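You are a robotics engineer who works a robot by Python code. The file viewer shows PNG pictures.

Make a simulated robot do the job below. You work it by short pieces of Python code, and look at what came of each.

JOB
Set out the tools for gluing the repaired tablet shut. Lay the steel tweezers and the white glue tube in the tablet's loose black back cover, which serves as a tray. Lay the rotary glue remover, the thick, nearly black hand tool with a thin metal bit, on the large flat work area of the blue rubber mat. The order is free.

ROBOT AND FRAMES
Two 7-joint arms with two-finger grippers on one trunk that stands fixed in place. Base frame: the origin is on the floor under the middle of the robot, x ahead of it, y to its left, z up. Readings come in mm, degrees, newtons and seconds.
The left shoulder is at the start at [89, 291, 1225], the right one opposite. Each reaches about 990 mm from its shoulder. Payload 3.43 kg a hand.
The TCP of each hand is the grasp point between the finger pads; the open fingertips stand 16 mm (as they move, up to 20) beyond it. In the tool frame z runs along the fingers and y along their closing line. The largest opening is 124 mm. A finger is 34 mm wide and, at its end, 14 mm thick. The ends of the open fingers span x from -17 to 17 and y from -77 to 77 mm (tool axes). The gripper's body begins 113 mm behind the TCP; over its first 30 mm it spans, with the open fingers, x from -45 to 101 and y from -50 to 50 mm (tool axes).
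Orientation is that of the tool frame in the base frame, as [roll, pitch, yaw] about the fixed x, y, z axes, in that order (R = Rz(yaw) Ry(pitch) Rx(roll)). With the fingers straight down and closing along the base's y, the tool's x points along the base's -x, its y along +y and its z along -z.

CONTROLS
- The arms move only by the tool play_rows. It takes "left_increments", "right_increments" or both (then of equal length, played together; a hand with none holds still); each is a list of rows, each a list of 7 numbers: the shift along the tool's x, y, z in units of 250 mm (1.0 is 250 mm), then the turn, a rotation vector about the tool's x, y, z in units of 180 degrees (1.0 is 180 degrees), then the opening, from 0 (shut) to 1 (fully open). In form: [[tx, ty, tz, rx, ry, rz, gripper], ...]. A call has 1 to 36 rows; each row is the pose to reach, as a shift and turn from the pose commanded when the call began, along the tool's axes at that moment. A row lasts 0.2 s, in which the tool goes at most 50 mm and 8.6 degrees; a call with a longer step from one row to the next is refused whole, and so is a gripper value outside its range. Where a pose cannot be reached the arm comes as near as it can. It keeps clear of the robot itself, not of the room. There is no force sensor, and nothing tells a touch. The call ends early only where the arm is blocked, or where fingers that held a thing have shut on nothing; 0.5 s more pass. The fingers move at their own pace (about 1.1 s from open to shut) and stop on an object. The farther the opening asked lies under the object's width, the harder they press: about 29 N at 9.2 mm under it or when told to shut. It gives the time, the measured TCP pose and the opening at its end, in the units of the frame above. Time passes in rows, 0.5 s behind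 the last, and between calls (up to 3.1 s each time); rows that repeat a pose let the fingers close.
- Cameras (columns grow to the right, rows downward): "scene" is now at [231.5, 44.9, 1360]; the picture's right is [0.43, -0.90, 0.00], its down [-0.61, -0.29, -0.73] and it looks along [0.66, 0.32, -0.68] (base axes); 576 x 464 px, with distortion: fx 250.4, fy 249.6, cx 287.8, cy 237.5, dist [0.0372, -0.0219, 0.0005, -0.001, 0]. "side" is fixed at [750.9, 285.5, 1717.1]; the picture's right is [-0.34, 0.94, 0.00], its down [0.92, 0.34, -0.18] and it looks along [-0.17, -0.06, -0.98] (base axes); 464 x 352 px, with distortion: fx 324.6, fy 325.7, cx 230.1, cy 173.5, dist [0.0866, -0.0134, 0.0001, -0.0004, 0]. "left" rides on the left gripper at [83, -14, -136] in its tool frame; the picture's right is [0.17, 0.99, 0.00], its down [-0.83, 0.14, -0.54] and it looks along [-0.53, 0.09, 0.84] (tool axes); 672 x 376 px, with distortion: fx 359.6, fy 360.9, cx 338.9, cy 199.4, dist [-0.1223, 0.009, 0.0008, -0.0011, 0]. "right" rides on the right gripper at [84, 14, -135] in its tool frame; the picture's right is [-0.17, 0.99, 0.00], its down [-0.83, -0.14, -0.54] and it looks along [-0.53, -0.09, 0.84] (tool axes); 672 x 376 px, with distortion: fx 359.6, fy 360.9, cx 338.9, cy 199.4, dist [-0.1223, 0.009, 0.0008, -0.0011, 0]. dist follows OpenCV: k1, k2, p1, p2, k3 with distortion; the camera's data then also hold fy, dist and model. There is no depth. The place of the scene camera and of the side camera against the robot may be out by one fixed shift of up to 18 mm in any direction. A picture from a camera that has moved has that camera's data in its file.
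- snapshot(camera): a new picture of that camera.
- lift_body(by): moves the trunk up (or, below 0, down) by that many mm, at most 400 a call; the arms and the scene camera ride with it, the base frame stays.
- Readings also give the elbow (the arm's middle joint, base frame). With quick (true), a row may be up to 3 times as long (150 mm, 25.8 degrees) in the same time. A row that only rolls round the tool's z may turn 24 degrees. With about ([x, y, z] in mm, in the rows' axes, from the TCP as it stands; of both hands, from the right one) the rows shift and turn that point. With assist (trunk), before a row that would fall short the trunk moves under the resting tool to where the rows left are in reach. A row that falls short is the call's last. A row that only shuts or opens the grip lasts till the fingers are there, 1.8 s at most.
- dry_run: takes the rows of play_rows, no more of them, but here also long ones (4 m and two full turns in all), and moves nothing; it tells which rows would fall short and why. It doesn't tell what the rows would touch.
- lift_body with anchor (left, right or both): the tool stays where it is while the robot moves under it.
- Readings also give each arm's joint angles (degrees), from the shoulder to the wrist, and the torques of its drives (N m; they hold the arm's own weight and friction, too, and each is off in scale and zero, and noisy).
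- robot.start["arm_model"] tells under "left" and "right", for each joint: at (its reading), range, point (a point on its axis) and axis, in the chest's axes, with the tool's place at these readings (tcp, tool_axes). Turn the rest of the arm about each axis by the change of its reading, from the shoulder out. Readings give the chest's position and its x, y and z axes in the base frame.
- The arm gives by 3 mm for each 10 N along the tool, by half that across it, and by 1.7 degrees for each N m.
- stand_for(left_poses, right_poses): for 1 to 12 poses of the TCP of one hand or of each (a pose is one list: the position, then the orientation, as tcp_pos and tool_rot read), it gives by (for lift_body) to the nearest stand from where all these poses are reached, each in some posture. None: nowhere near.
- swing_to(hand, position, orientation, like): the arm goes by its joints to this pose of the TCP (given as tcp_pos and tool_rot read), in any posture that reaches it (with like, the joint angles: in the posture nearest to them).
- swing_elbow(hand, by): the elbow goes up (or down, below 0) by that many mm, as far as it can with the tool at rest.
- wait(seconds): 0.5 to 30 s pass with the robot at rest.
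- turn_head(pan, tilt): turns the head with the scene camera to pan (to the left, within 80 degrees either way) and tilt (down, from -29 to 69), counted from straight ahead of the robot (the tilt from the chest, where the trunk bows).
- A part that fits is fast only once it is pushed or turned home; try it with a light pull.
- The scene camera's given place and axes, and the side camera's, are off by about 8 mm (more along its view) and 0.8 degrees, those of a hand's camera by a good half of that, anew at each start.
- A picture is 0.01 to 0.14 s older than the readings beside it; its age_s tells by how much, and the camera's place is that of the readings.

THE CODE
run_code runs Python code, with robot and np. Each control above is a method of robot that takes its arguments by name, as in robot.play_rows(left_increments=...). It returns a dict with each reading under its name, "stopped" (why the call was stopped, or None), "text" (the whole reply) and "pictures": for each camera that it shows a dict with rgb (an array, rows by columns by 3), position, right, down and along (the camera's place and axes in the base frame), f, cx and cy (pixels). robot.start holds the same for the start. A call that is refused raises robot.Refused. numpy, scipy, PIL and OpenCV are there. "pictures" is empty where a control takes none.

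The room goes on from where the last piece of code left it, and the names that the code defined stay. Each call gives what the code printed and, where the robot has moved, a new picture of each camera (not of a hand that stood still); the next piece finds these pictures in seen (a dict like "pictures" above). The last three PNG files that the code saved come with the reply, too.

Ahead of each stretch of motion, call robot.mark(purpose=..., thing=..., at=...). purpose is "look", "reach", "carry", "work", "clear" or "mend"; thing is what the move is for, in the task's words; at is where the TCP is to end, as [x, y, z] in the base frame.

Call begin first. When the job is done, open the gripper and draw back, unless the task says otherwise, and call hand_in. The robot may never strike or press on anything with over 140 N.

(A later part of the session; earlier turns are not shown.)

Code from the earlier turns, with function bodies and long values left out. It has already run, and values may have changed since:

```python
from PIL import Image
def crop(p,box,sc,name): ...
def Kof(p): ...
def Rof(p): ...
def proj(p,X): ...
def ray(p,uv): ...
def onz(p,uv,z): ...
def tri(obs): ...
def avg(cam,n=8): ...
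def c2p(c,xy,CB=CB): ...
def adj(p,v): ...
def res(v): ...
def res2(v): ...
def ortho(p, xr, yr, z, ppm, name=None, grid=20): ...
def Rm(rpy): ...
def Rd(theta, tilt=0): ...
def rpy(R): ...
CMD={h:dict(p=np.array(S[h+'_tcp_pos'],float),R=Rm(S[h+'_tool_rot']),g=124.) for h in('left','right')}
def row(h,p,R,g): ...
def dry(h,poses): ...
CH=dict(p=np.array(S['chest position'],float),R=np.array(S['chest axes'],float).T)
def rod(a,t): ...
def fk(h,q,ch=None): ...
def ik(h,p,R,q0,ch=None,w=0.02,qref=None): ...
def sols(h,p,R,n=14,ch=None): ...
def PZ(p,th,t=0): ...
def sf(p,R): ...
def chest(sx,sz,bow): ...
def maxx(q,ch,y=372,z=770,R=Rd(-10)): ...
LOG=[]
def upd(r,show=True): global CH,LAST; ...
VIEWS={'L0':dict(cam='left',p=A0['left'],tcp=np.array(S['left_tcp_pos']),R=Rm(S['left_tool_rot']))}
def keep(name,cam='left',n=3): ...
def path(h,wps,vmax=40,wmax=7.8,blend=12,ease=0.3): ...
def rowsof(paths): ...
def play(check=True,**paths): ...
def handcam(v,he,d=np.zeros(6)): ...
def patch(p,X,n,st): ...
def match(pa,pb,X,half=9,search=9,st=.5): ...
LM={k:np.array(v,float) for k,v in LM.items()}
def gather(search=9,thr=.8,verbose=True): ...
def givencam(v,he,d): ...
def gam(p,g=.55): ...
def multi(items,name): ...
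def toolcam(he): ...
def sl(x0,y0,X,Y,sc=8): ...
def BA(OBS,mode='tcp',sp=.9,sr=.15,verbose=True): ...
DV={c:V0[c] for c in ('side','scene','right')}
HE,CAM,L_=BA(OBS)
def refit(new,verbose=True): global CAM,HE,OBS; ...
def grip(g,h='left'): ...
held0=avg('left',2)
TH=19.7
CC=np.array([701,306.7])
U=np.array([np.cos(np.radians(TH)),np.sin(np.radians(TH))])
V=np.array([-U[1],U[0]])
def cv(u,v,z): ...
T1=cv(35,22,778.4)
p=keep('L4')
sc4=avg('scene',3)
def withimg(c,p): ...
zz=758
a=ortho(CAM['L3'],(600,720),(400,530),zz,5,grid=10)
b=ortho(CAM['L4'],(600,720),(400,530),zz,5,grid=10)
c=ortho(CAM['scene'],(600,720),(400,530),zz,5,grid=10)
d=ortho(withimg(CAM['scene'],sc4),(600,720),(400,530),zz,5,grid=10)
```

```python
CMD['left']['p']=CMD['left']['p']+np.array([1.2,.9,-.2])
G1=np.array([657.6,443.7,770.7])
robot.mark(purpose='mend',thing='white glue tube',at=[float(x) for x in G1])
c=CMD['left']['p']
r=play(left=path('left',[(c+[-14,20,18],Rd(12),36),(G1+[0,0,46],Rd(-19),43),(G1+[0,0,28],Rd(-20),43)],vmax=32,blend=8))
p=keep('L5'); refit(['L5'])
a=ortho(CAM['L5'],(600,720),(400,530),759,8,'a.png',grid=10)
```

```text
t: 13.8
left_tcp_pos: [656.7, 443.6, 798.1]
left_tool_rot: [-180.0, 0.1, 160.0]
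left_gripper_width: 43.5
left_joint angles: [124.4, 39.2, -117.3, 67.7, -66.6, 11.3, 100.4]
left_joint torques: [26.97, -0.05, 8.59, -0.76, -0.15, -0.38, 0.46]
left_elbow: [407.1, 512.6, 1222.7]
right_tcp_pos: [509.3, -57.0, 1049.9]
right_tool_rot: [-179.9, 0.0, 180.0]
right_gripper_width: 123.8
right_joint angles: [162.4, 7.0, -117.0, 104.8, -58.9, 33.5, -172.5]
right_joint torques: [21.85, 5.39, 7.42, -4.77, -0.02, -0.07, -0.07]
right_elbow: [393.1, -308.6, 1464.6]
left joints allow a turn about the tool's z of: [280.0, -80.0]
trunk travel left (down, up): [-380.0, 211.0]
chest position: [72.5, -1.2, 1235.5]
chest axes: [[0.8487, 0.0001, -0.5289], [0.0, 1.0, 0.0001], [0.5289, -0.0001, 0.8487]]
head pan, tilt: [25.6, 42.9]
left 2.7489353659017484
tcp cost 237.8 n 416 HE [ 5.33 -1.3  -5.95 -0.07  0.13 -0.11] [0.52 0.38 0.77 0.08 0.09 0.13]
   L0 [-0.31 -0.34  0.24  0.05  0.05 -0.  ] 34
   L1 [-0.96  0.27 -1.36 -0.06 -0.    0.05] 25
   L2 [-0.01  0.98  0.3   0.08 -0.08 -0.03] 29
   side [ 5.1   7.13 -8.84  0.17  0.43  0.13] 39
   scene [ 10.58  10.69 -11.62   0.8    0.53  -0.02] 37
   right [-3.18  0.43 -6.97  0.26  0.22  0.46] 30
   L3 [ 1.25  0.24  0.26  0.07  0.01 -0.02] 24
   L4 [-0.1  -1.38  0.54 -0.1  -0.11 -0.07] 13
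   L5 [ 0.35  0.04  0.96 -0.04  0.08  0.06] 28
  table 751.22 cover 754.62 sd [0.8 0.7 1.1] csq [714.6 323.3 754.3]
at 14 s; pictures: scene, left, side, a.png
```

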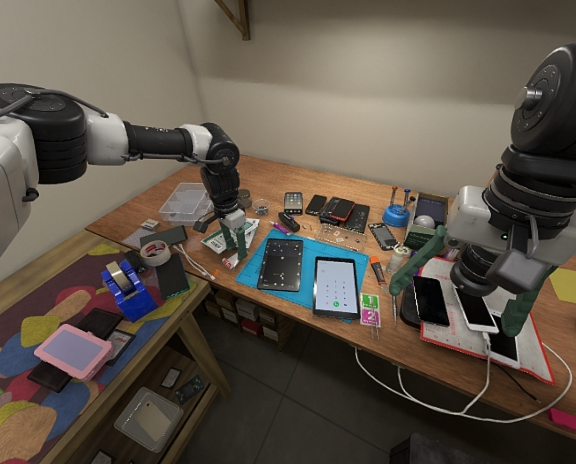

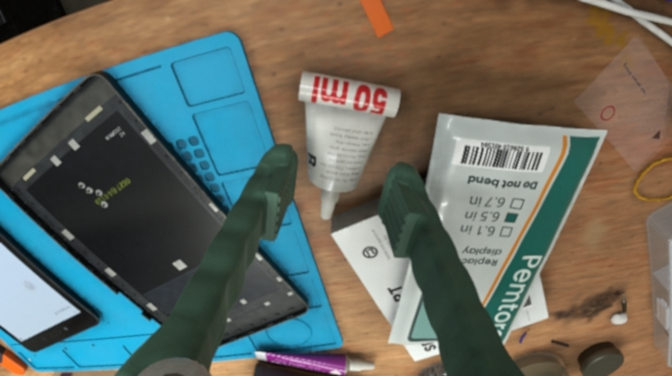

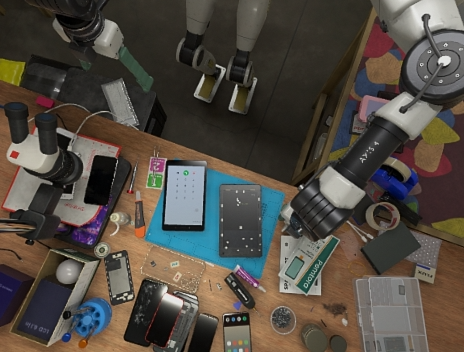

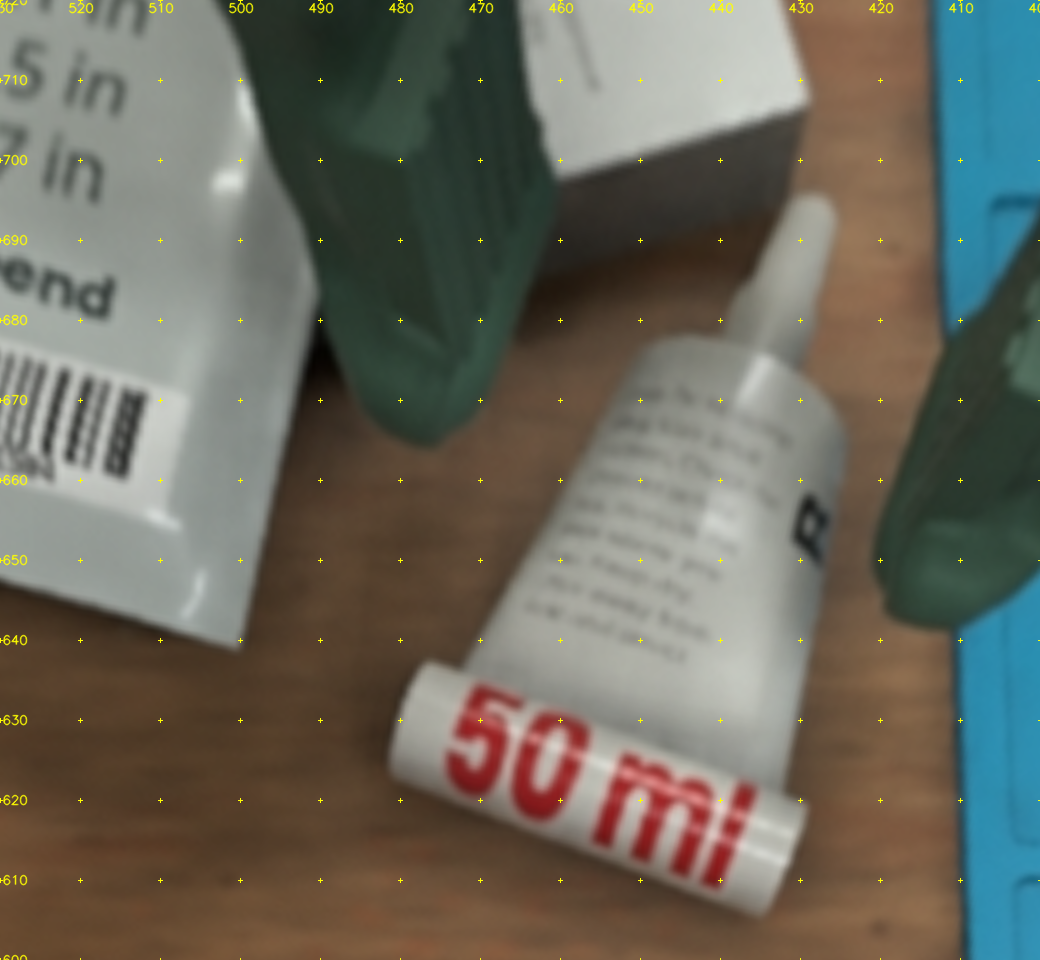

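```python
G1=np.array([658,442.4,770.5])
r=play(left=path('left',[(G1,Rd(-20),43)],vmax=12))
p=keep('L6'); refit(['L6'])
r=grip(25)
held0=avg('left',2)
multi([(gam(p,.8),(260,70,440,280),3.5),(gam(held0,.8),(260,70,440,280),3.5)],'a.png')
```

```text
t: 15.0
left_tcp_pos: [656.9, 443.0, 772.5]
left_tool_rot: [-179.9, 0.1, 160.0]
left_gripper_width: 43.1
left_joint angles: [121.2, 38.3, -117.1, 65.4, -64.4, 10.6, 99.9]
left_joint torques: [25.43, -0.46, 8.34, -0.11, 0.52, 0.01, 0.36]
left_elbow: [408.7, 506.0, 1204.6]
right_tcp_pos: [508.4, -55.8, 1051.1]
right_tool_rot: [-179.9, 0.1, 180.0]
right_gripper_width: 123.8
right_joint angles: [162.4, 6.9, -117.0, 104.8, -58.8, 33.5, -172.5]
right_joint torques: [21.33, 4.58, 7.8, -3.79, 0.08, -0.02, 0.01]
right_elbow: [393.1, -308.6, 1464.6]
left joints allow a turn about the tool's z of: [280.0, -80.0]
trunk travel left (down, up): [-380.0, 211.0]
chest position: [71.4, -0.7, 1234.2]
chest axes: [[0.8491, 0.0001, -0.5283], [-0.0001, 1.0, 0.0001], [0.5283, -0.0001, 0.8491]]
head pan, tilt: [25.6, 42.9]
left 3.9533706288272024
tcp cost 274.1 n 466 HE [ 5.3  -1.31 -5.92 -0.08  0.12 -0.13] [0.52 0.38 0.77 0.08 0.09 0.13]
   L0 [-0.31 -0.29  0.27  0.05  0.04 -0.03] 34
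   L1 [-0.93  0.33 -1.33 -0.05 -0.01  0.02] 25
   L2 [ 0.02  1.04  0.34  0.08 -0.1  -0.05] 29
   side [ 6.05  7.22 -8.79  0.17  0.48  0.13] 40
   scene [ 11.14  10.52 -11.27   0.82   0.57   0.  ] 38
   right [-3.26  0.76 -6.87  0.25  0.2   0.44] 30
   L3 [ 1.29  0.3   0.31  0.06 -0.   -0.04] 24
   L4 [-0.08 -1.34  0.7  -0.12 -0.12 -0.09] 13
   L5 [ 0.38  0.08  0.97 -0.04  0.05  0.04] 28
   L6 [-0.15 -0.34 -0.33  0.06  0.07  0.14] 23
  table 751.37 cover 754.71 sd [0.8 0.7 1. ] csq [714.4 323.5 754.5]
t: 15.9
left_tcp_pos: [658.4, 441.4, 770.7]
left_tool_rot: [-179.9, 0.1, 160.0]
left_gripper_width: 33.6
left_joint angles: [121.1, 38.3, -117.1, 65.5, -64.4, 10.6, 99.8]
left_joint torques: [27.89, 1.17, 9.1, -0.4, -0.18, -0.25, 0.41]
left_elbow: [408.7, 506.0, 1204.6]
right_tcp_pos: [509.2, -55.7, 1051.5]
right_tool_rot: [-179.9, 0.0, 180.0]
right_gripper_width: 123.8
right_joint angles: [162.4, 7.0, -117.0, 104.8, -58.8, 33.5, -172.5]
right_joint torques: [21.77, 3.75, 6.74, -4.54, -0.11, 0.0, -0.12]
right_elbow: [393.1, -308.6, 1464.6]
left joints allow a turn about the tool's z of: [280.0, -80.0]
trunk travel left (down, up): [-380.0, 211.0]
chest position: [71.5, -0.6, 1235.0]
chest axes: [[0.8488, 0.0, -0.5287], [0.0, 1.0, 0.0001], [0.5287, -0.0001, 0.8488]]
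head pan, tilt: [25.6, 42.9]
left 7.018502907590341
at 16 s; pictures: scene, left, side, a.png
```

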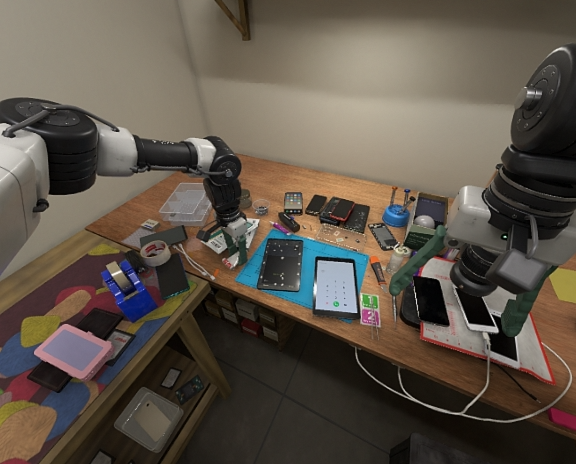

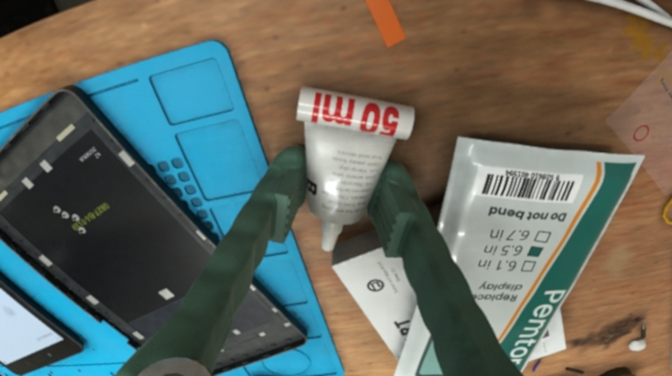

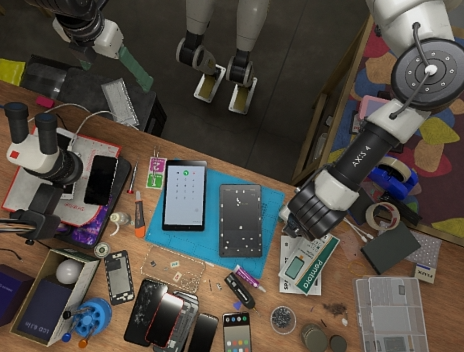

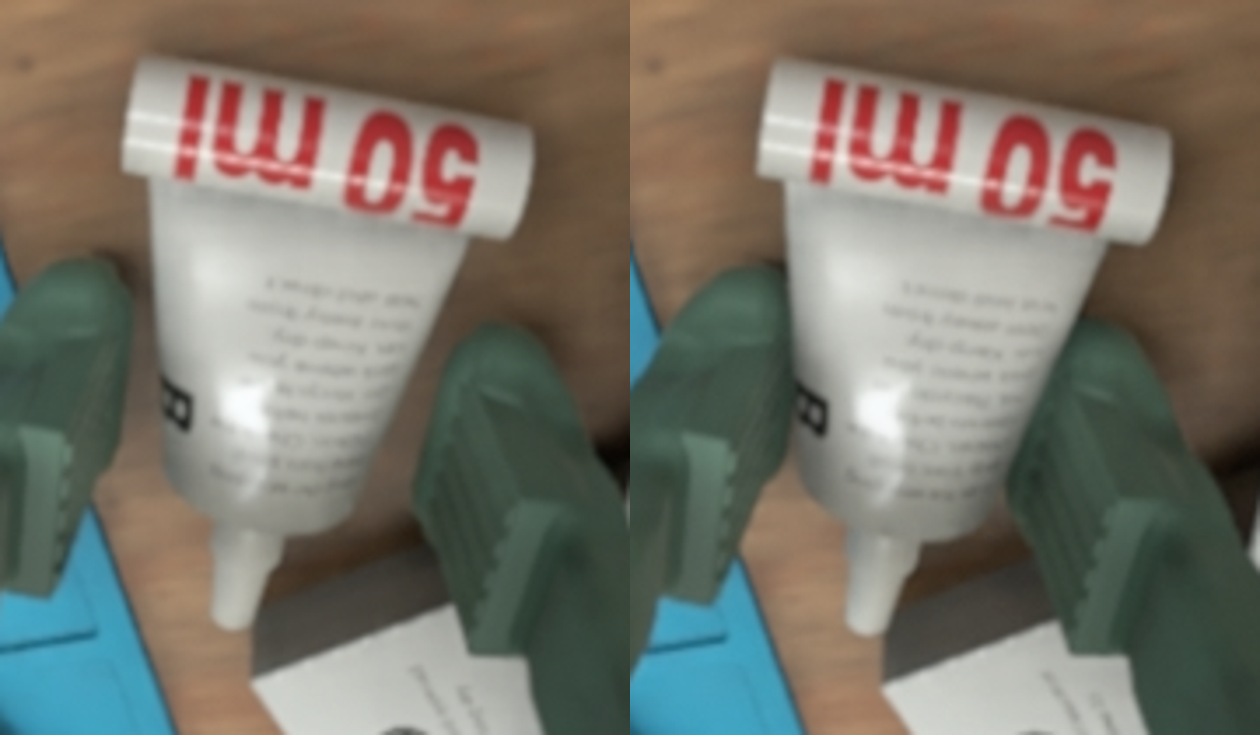

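```python
T1=cv(44,22,775)
robot.mark(purpose='carry',thing='white glue tube',at=[float(x) for x in T1])
r=play(left=path('left',[(G1+[-1,-2,35],Rd(-20),25)],vmax=20))
p=keep('L7')
multi([(gam(held0,.8),(260,70,440,280),3.5),(gam(p,.8),(260,70,440,280),3.5)],'a.png')
```

```text
t: 17.0
left_tcp_pos: [656.7, 439.1, 807.4]
left_tool_rot: [-179.8, 0.0, 160.3]
left_gripper_width: 33.6
left_joint angles: [125.3, 39.3, -117.7, 68.8, -66.9, 11.6, 101.4]
left_joint torques: [27.53, -0.88, 8.49, -1.0, -0.25, -0.26, 0.41]
left_elbow: [405.3, 510.7, 1229.5]
right_tcp_pos: [509.4, -55.5, 1051.3]
right_tool_rot: [-179.9, 0.0, 180.0]
right_gripper_width: 123.8
right_joint angles: [162.2, 6.9, -117.1, 104.8, -58.8, 33.4, -172.4]
right_joint torques: [22.06, 3.62, 7.83, -4.56, -0.12, 0.07, -0.09]
right_elbow: [393.1, -308.6, 1464.6]
left joints allow a turn about the tool's z of: [280.0, -80.0]
trunk travel left (down, up): [-380.0, 211.0]
chest position: [70.9, 0.2, 1236.0]
chest axes: [[0.8491, 0.0, -0.5282], [0.0, 1.0, -0.0001], [0.5282, 0.0001, 0.8491]]
head pan, tilt: [25.6, 42.9]
left 2.392098720271562
at 17 s; pictures: scene, left, side, a.png
```

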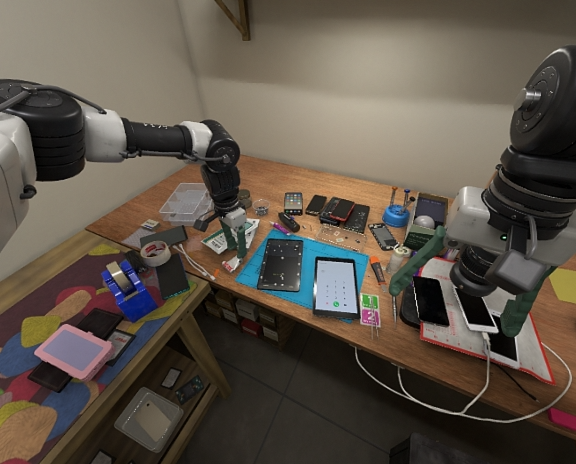

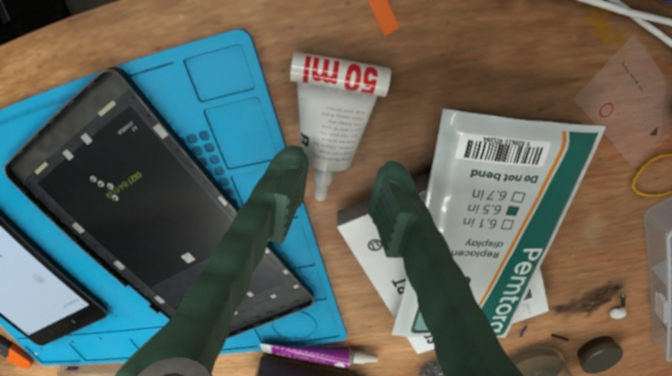

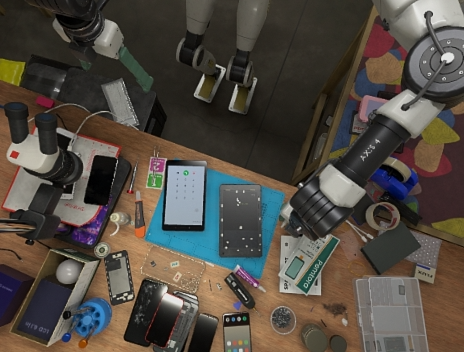

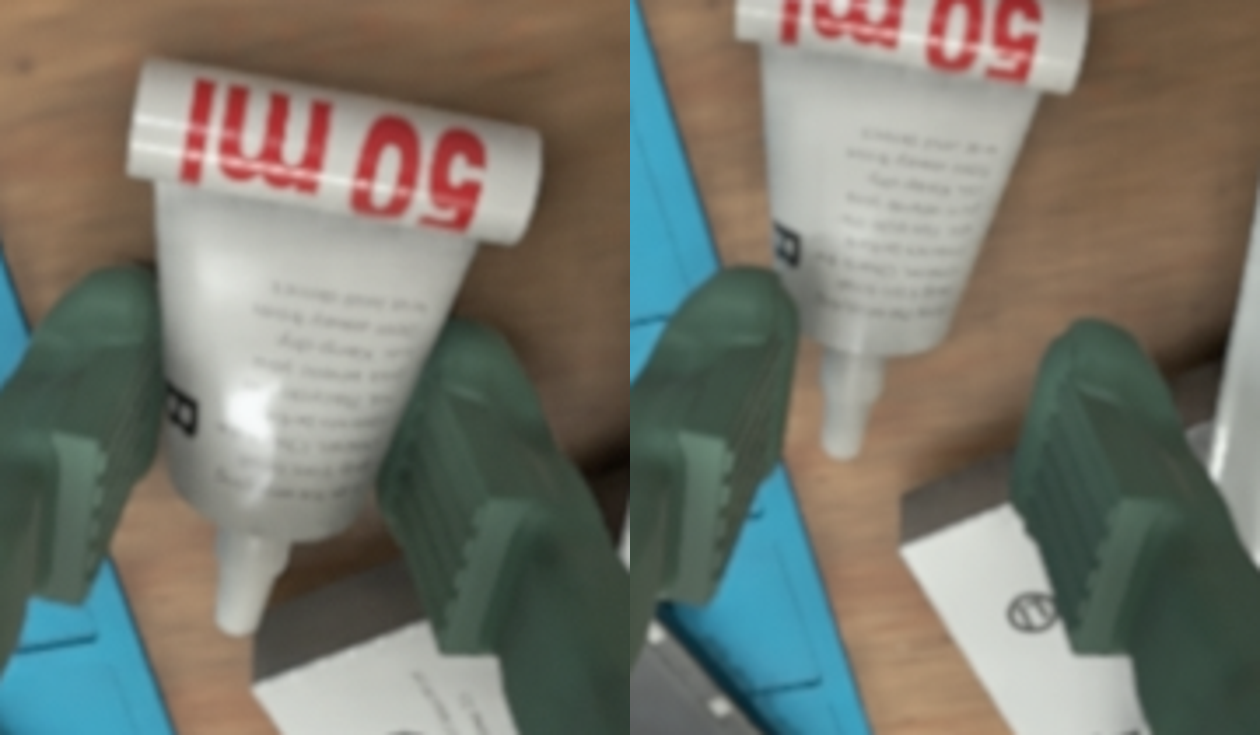

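```python
p=keep('L7'); refit(['L7'])
a=ortho(CAM['L7'],(580,720),(400,530),758,7,'a.png',grid=10)
sc7=avg('scene',3)
multi([(gam(sc4,.7),(205,220,265,285),10),(gam(sc7,.7),(205,220,265,285),10)],'b.png')
Image.fromarray(p['rgb']).save('c.png')
```

```text
left 1.482318628027073
tcp cost 293.2 n 512 HE [ 5.3  -1.33 -5.83 -0.09  0.11 -0.11] [0.52 0.38 0.76 0.07 0.09 0.13]
   L0 [-0.27 -0.42  0.33  0.05  0.04 -0.01] 34
   L1 [-0.9   0.21 -1.21 -0.06  0.01  0.03] 25
   L2 [ 0.03  0.87  0.49  0.09 -0.09 -0.02] 30
   side [ 5.82  6.82 -9.    0.2   0.46  0.11] 39
   scene [ 11.37  10.84 -11.15   0.81   0.59  -0.02] 38
   right [-3.1   0.92 -6.55  0.25  0.24  0.42] 30
   L3 [ 1.34  0.19  0.49  0.07  0.02 -0.01] 24
   L4 [ 0.01 -1.34  0.65 -0.14 -0.16 -0.1 ] 12
   L5 [ 0.43 -0.04  1.17 -0.03  0.08  0.06] 27
   L6 [-0.11 -0.46 -0.19  0.05  0.07  0.17] 23
   L7 [-0.32  0.76 -0.85  0.01 -0.07 -0.13] 25
  table 751.42 cover 754.9 sd [0.8 0.7 1. ] csq [714.3 323.4 754.7]
scene 0.5369870381973324
at 17 s; pictures: a.png, b.png, c.png
```

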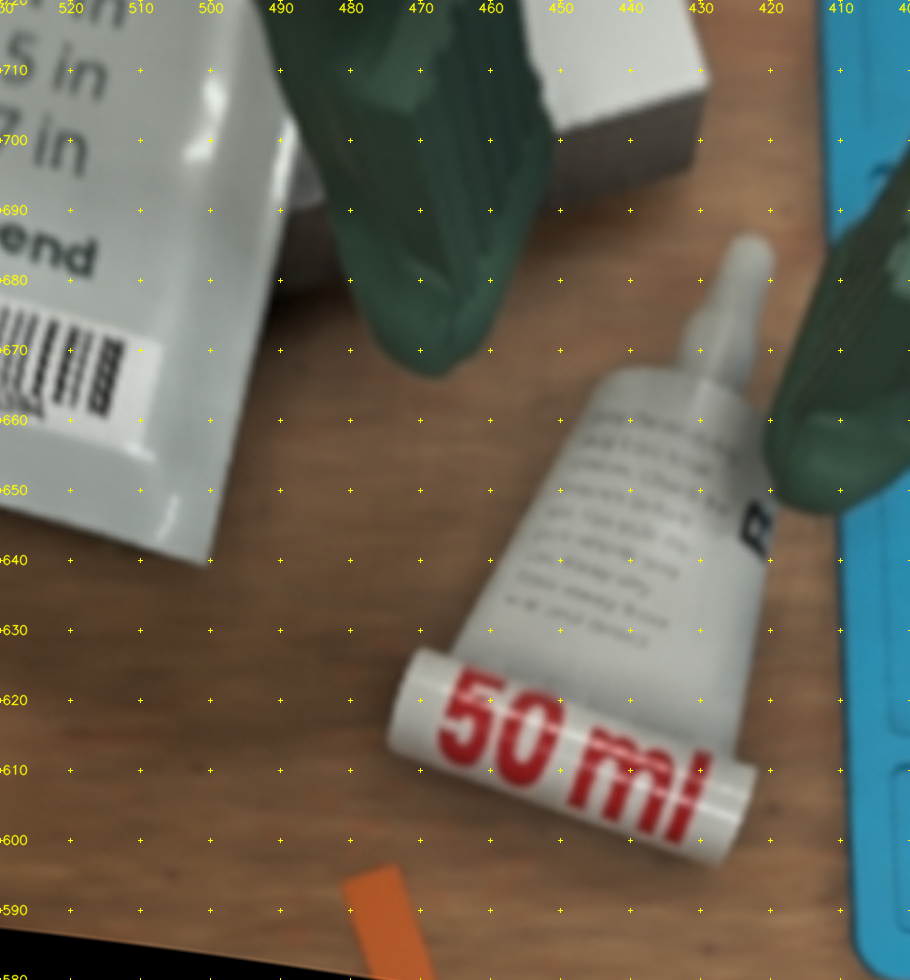

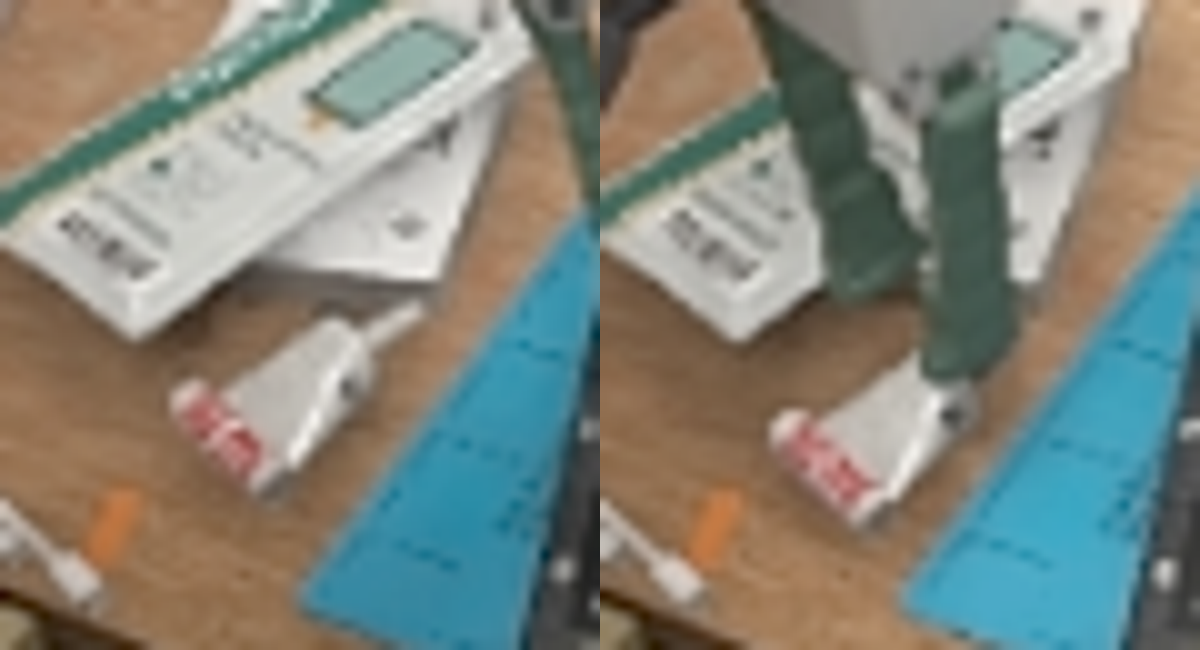

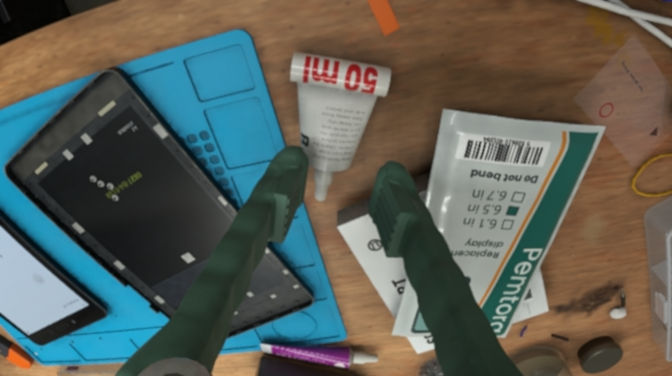

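```python
robot.mark(purpose='mend',thing='white glue tube',at=[612,448,772])
r=upd(robot.wait(seconds=0.5),show=False); print(r['t'],r['left_gripper_width'],r['left_tcp_pos'],r['left_joint torques'])
```

```text
17.9 24.5 [656.4, 439.5, 807.0] [27.29, -0.15, 8.69, -1.36, -0.11, -0.17, 0.38]
at 18 s; pictures: scene, side
```

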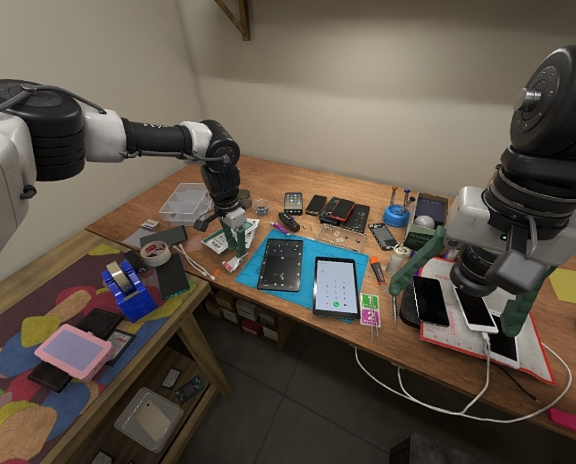

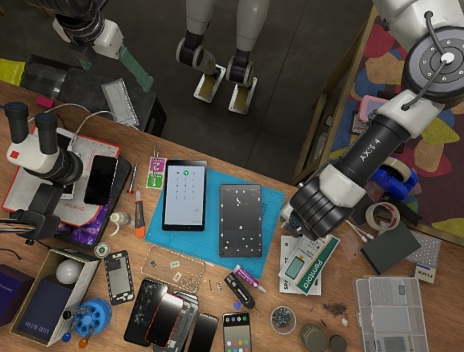

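```python
p=keep('L8'); refit(['L8'],verbose=False)
a=ortho(CAM['L8'],(580,720),(400,530),758,7,'a.png',grid=10)
multi([(gam(VIEWS['L7']['p'],.8),(260,40,440,280),3.5),(gam(p,.8),(260,40,440,280),3.5)],'b.png')
print(DV['L8'],VIEWS['L8']['tcp']+DV['L8'][:3],CMD['left']['p'])
```

```text
left 1.8766989034581503
[-0.04838483  0.36859871 -0.41863123  0.00398315 -0.05401623 -0.10582219] [656.35161517 439.86859871 806.58136877] [657.  440.4 805.5]
at 18 s; pictures: a.png, b.png
```

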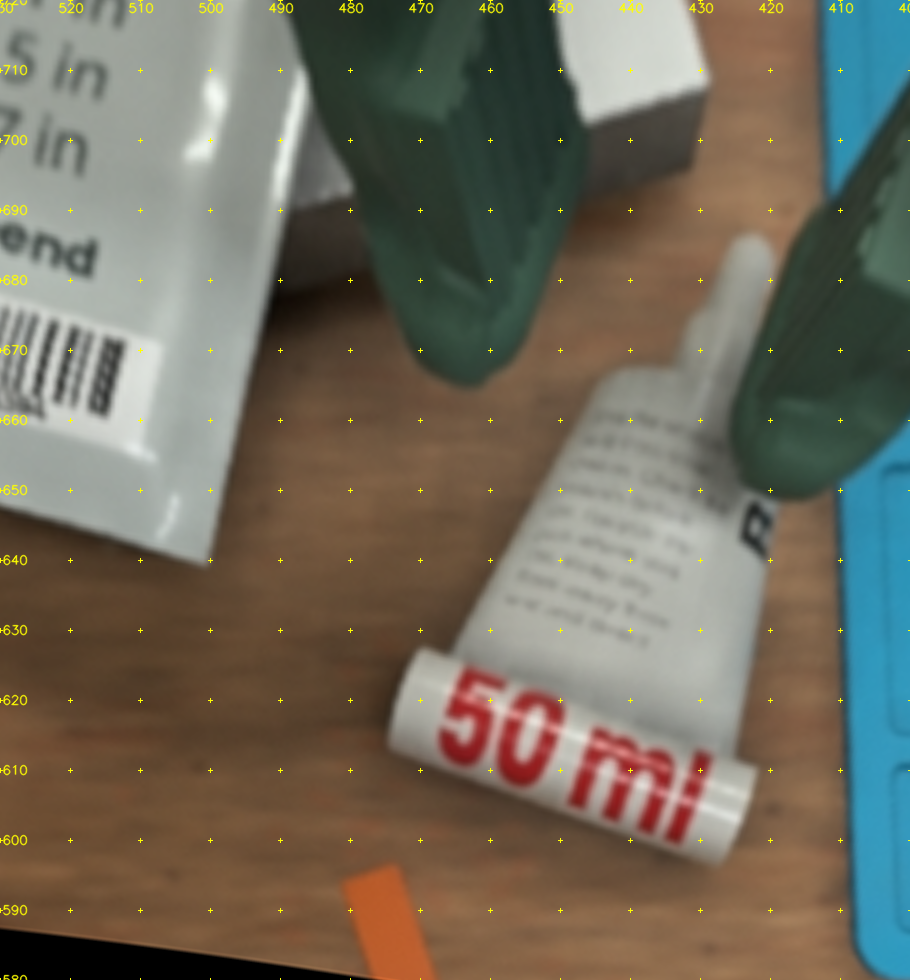

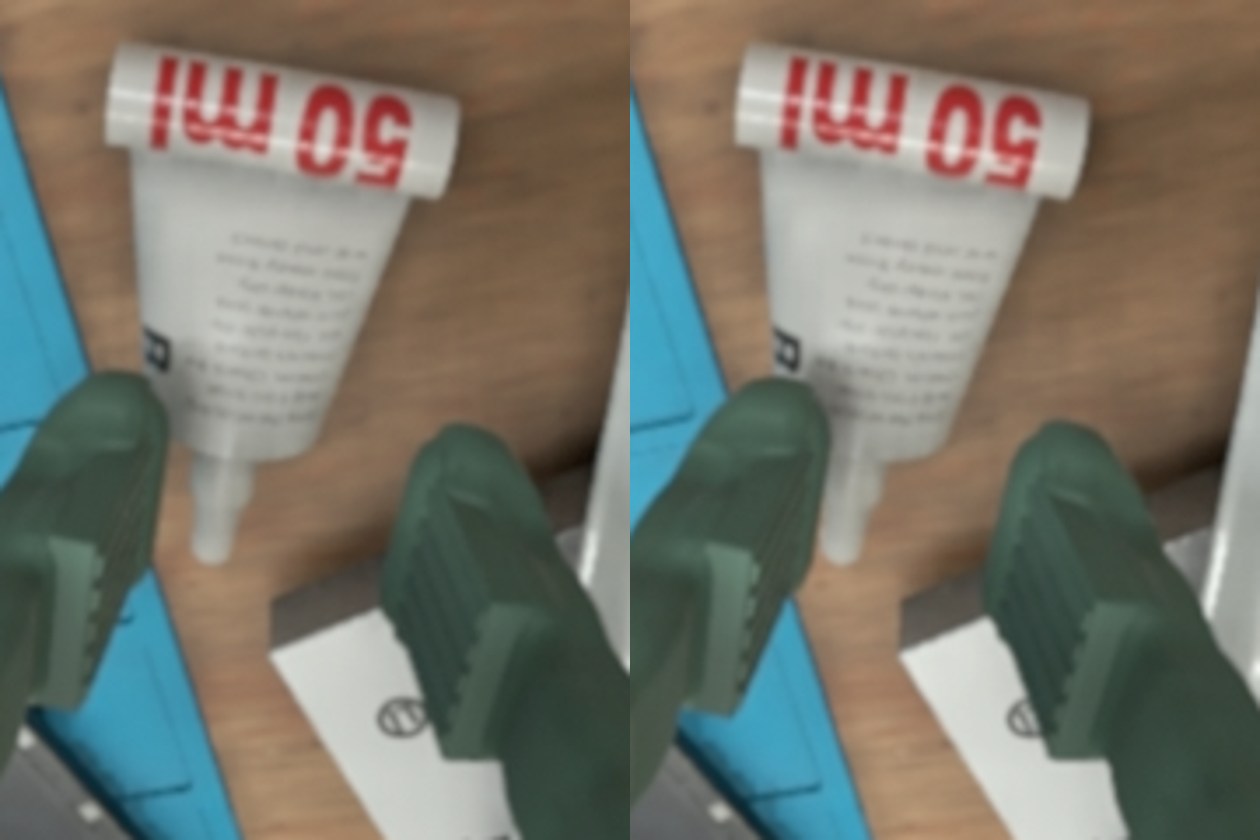

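```python
G1=np.array([611.2,449.4,771.7])
robot.mark(purpose='mend',thing='white glue tube',at=[float(x) for x in G1])
r=play(left=path('left',[(G1+[0,0,27],Rd(-20),56),(G1,Rd(-20),56)],vmax=18,blend=6))
p=keep('L9'); refit(['L9'],verbose=False)
print(DV['L9'],VIEWS['L9']['tcp']+DV['L9'][:3],CMD['left']['p'])
crop(gam(p,.7),(220,100,460,320),5,'a.png')
```

```text
t: 19.4
left_tcp_pos: [612.0, 449.1, 771.9]
left_tool_rot: [-179.9, 0.0, 160.2]
left_gripper_width: 55.5
left_joint angles: [122.0, 45.6, -116.3, 78.3, -64.3, 5.3, 104.0]
left_joint torques: [25.64, 0.41, 9.26, -0.08, 0.01, -0.35, 0.45]
left_elbow: [379.1, 542.3, 1212.7]
right_tcp_pos: [509.2, -55.6, 1051.6]
right_tool_rot: [-179.9, 0.0, 180.0]
right_gripper_width: 123.8
right_joint angles: [162.2, 6.9, -117.1, 104.8, -58.8, 33.4, -172.4]
right_joint torques: [22.5, 4.94, 7.94, -4.54, -0.01, 0.01, -0.07]
right_elbow: [393.1, -308.6, 1464.6]
left joints allow a turn about the tool's z of: [280.0, -70.0]
trunk travel left (down, up): [-380.0, 211.0]
chest position: [70.6, 0.1, 1236.0]
chest axes: [[0.8492, 0.0, -0.5281], [0.0, 1.0, 0.0], [0.5281, 0.0, 0.8492]]
head pan, tilt: [25.6, 42.9]
left 4.091954395343394
[ 0.34431111 -0.16051382 -0.12909289  0.00191144  0.0160894  -0.02841267] [612.34431111 448.93948618 771.77090711] [611.2 449.4 771.7]
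at 19 s; pictures: scene, left, side, a.png
```

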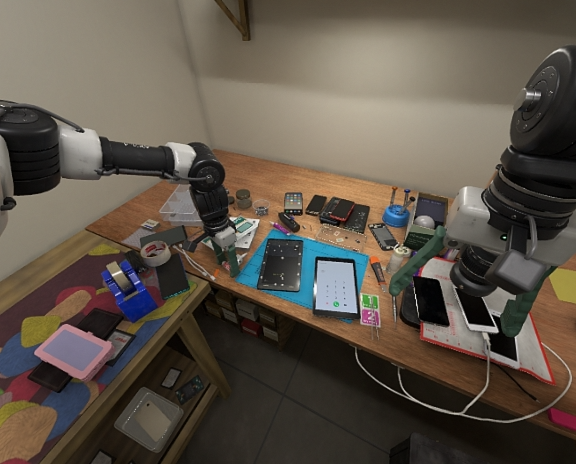

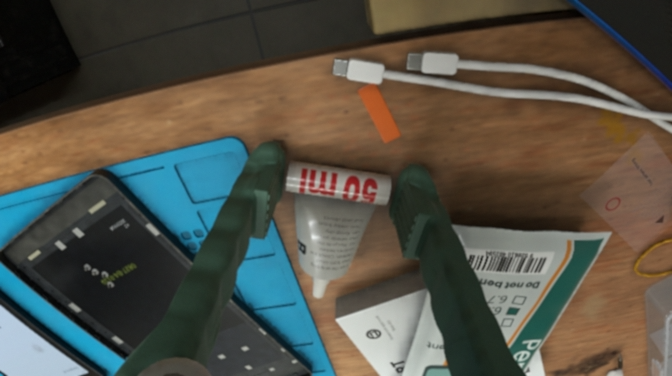

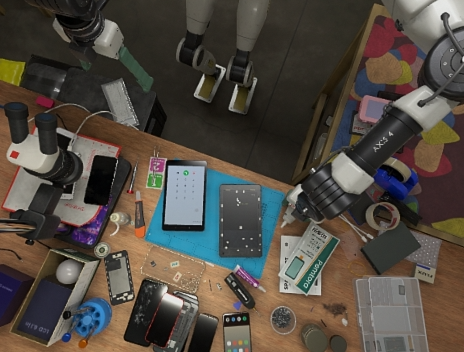

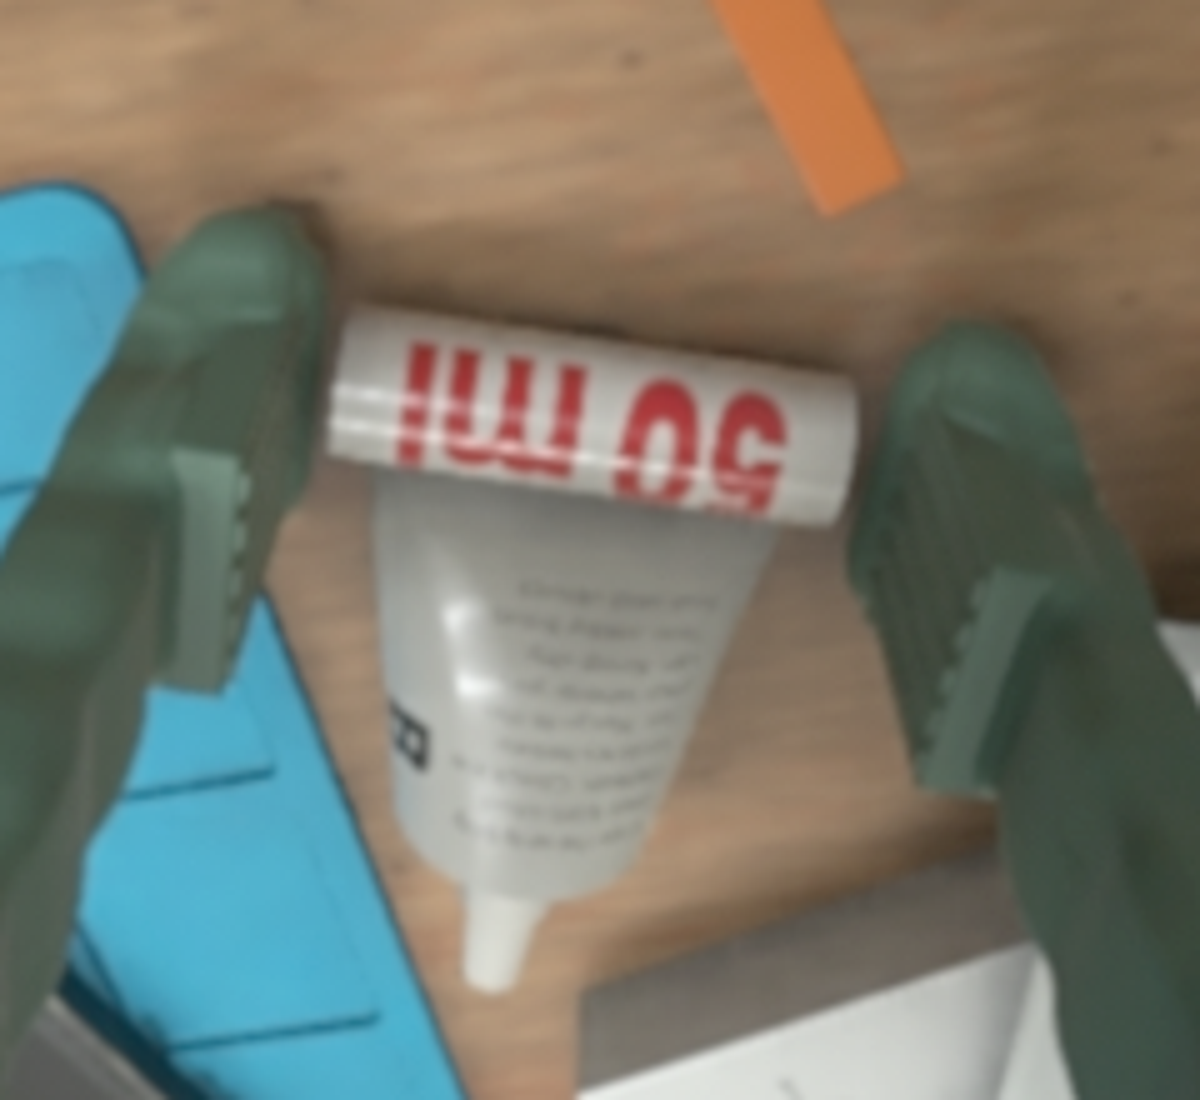

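```python
def brief(r):
    if r is None: return
    for k in ('t','stopped','left_tcp_pos','left_tool_rot','left_gripper_width','left_joint angles','left_joint torques','left_elbow','right_tcp_pos','chest position'): print(k,r.get(k))
def upd(r,show=True):
    global CH,LAST
    LAST=r
    if 'chest position' in r: CH=dict(p=np.array(r['chest position'],float),R=np.array(r['chest axes'],float).T)
    LOG.append(r)
    if show: brief(r) if r['stopped'] is None and 'short' not in r['text'] else print(r['text'])
    return r
def grip(g,n=1,h='left'):
    c=CMD[h]; return play(check=False,**{h:[(c['p'],c['R'],g)]*n})
r=grip(0,4)
held0=avg('left',2)
multi([(gam(p,.8),(250,120,440,310),3.5),(gam(held0,.8),(250,120,440,310),3.5)],'a.png')
```

```text
t 20.8
stopped None
left_tcp_pos [612.1, 449.2, 772.0]
left_tool_rot [-179.9, -0.1, 160.1]
left_gripper_width 50.0
left_joint angles [122.0, 45.6, -116.3, 78.3, -64.3, 5.2, 104.0]
left_joint torques [24.99, 0.85, 8.91, -0.08, -0.05, -0.15, 0.38]
left_elbow [379.1, 542.3, 1212.7]
right_tcp_pos [509.3, -55.6, 1051.5]
chest position [70.7, 0.1, 1236.0]
left 3.7720305376139818
at 21 s; pictures: scene, left, side, a.png
```

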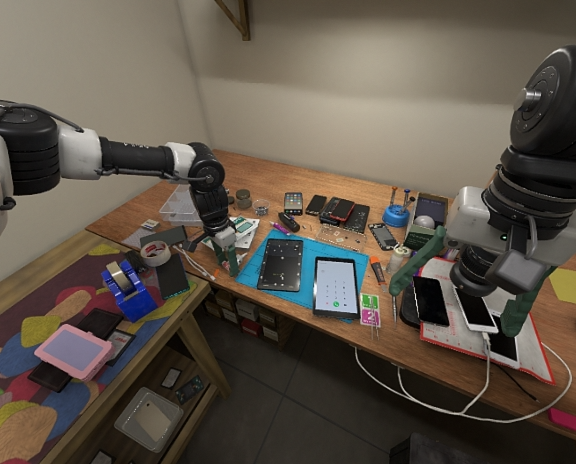

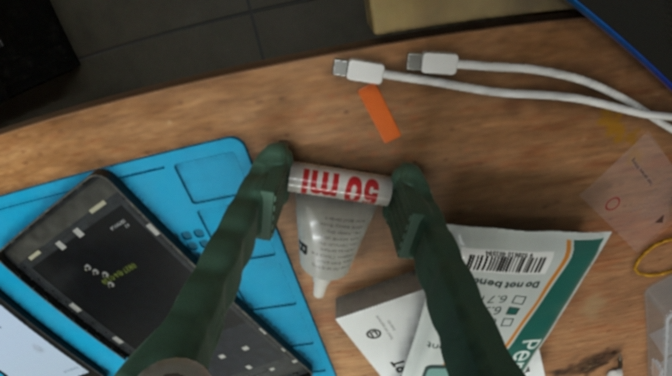

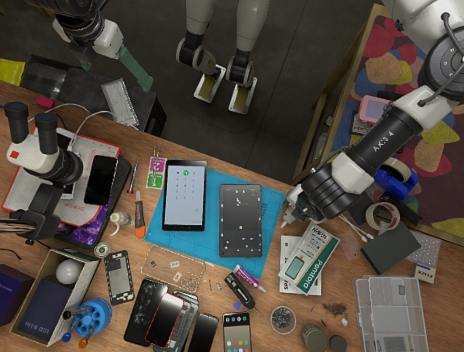

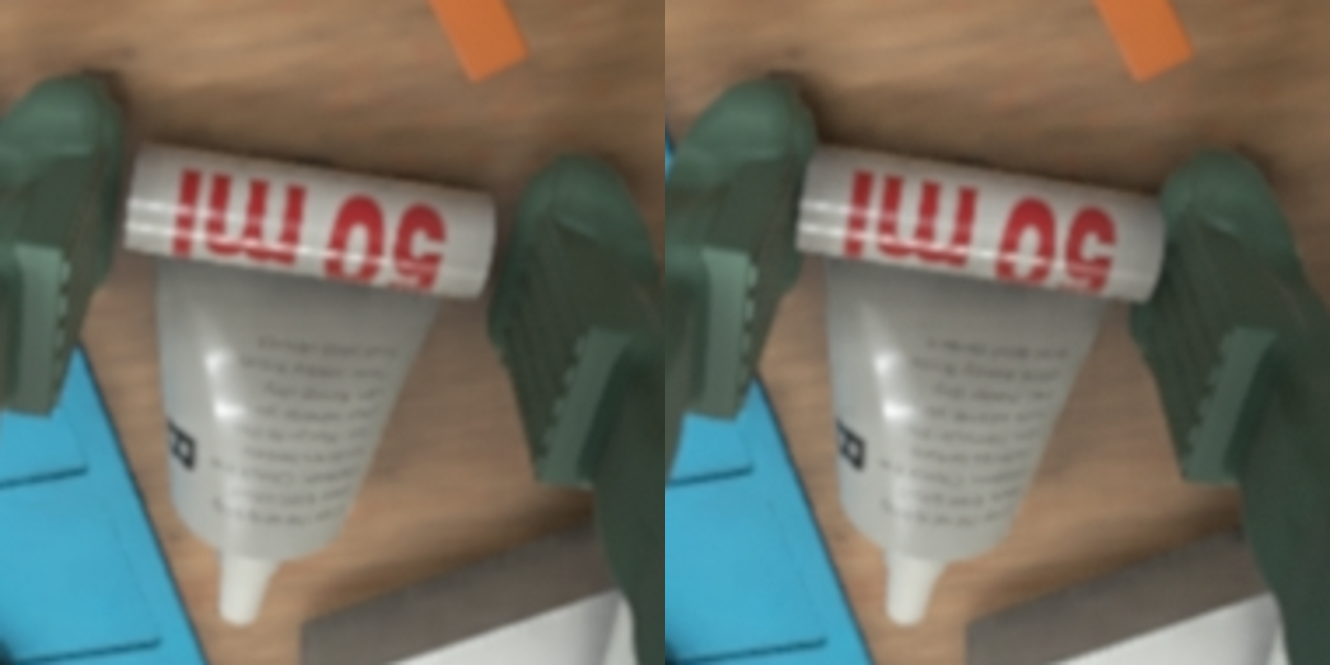

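```python
T1=cv(10,16,775.5)
robot.mark(purpose='carry',thing='white glue tube',at=[float(x) for x in T1])
r=play(left=path('left',[(G1+[0,0,28],Rd(-20),0)],vmax=11))
p=keep('L10')
multi([(gam(held0,.8),(250,120,440,310),3.5),(gam(p,.8),(250,120,440,310),3.5)],'a.png')
```

```text
t 21.9
stopped None
left_tcp_pos [613.0, 449.1, 801.2]
left_tool_rot [-179.9, -0.1, 160.1]
left_gripper_width 50.0
left_joint angles [126.2, 46.4, -117.3, 80.9, -66.4, 6.6, 105.3]
left_joint torques [24.95, -1.11, 9.34, -0.44, -0.13, -0.12, 0.34]
left_elbow [377.3, 552.5, 1229.6]
right_tcp_pos [509.3, -55.6, 1051.6]
chest position [72.1, 0.1, 1234.3]
left 4.251424425439986
at 22 s; pictures: scene, left, side, a.png
```

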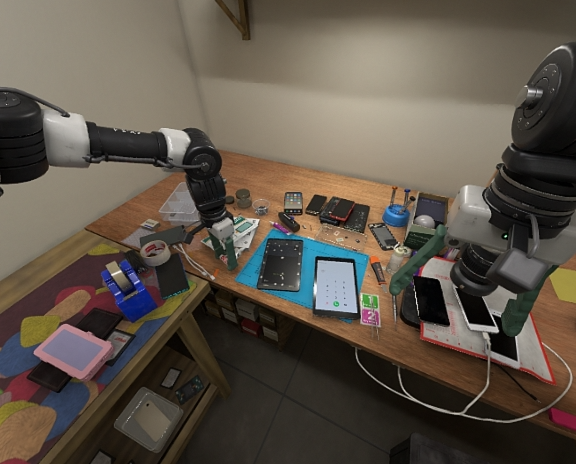

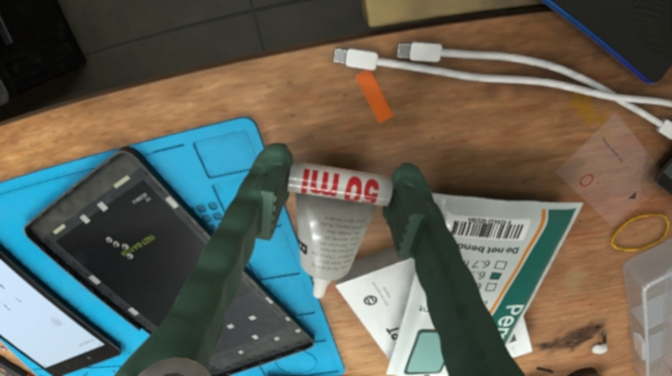

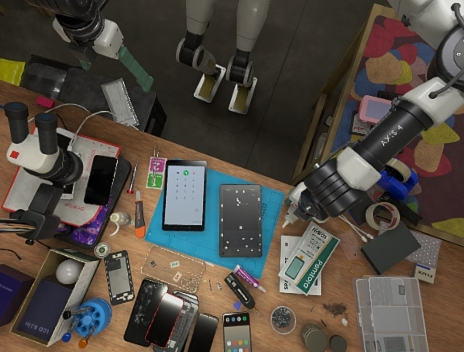

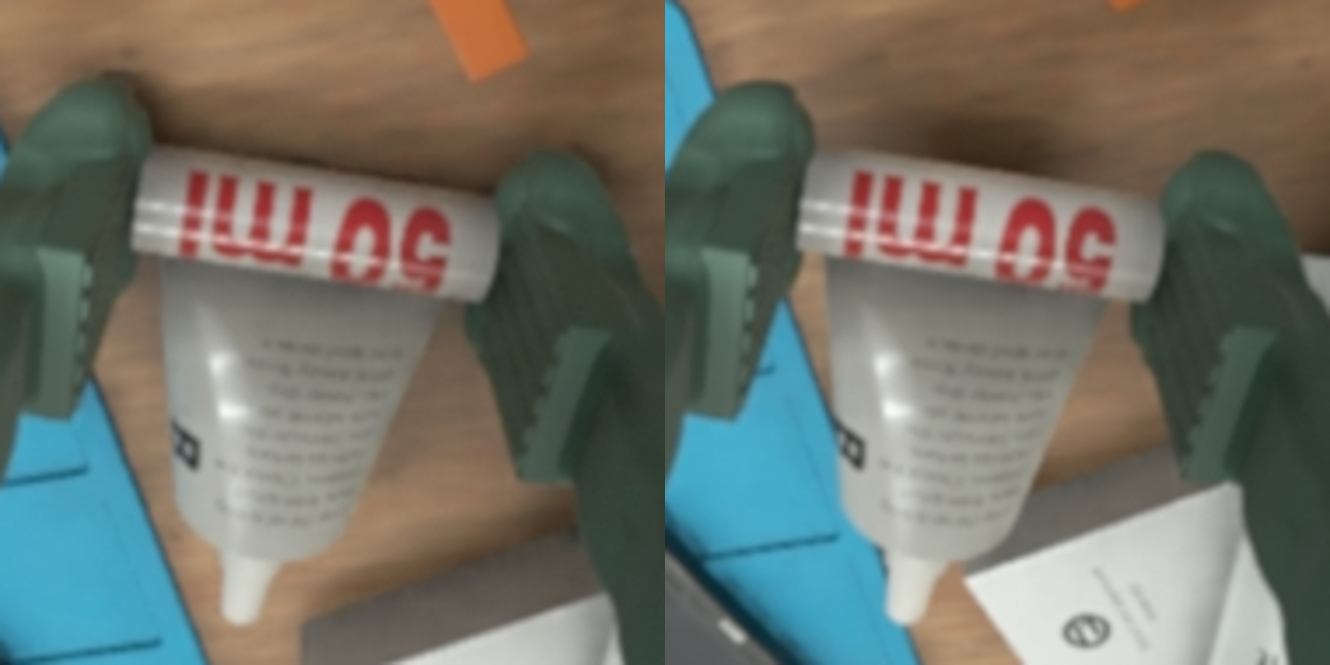

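```python
T1=cv(11,12,775.6); print(T1)
robot.mark(purpose='carry',thing='white glue tube',at=[float(x) for x in T1])
c=CMD['left']['p']
r=play(left=path('left',[(c+[22,-38,8],Rd(-10),0),(T1+[0,0,26],Rd(TH),0),(T1,Rd(TH),0)],vmax=24,blend=8))
p=keep('L11'); refit(['L10','L11'],verbose=False)
print(DV['L11'],VIEWS['L11']['tcp']+DV['L11'][:3],CMD['left']['p'],VIEWS['L9']['tcp']+DV['L9'][:3],LM['d3'],LM['tabL'],LM['t_or1'])
multi([(gam(held0,.8),(250,120,440,310),3.5),(gam(p,.8),(250,120,440,310),3.5)],'a.png')
```

```text
[707.31103289 321.70569438 775.6       ]
t 24.7
stopped None
left_tcp_pos [708.0, 321.3, 775.8]
left_tool_rot [-179.8, 0.3, -160.3]
left_gripper_width 50.0
left_joint angles [117.5, 22.5, -109.3, 52.4, -70.2, 9.2, 142.0]
left_joint torques [30.23, 1.35, 7.62, -0.43, -0.01, -0.24, 0.42]
left_elbow [453.8, 408.4, 1185.1]
right_tcp_pos [509.4, -55.7, 1051.5]
chest position [72.3, -0.0, 1234.4]
left 3.6295132008224877
[-0.53539916 -0.07110731  0.49437669 -0.04071944 -0.11128886  0.04575744] [707.46460084 321.22889269 776.29437669] [707.31103289 321.70569438 775.6       ] [612.5150057  448.90271967 771.81334691] [673.54001522 253.03235024 754.75331614] [626.41941124 269.99887731 754.99817073] [597.21284685 483.45012789 751.23580429]
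at 25 s; pictures: scene, left, side, a.png
```

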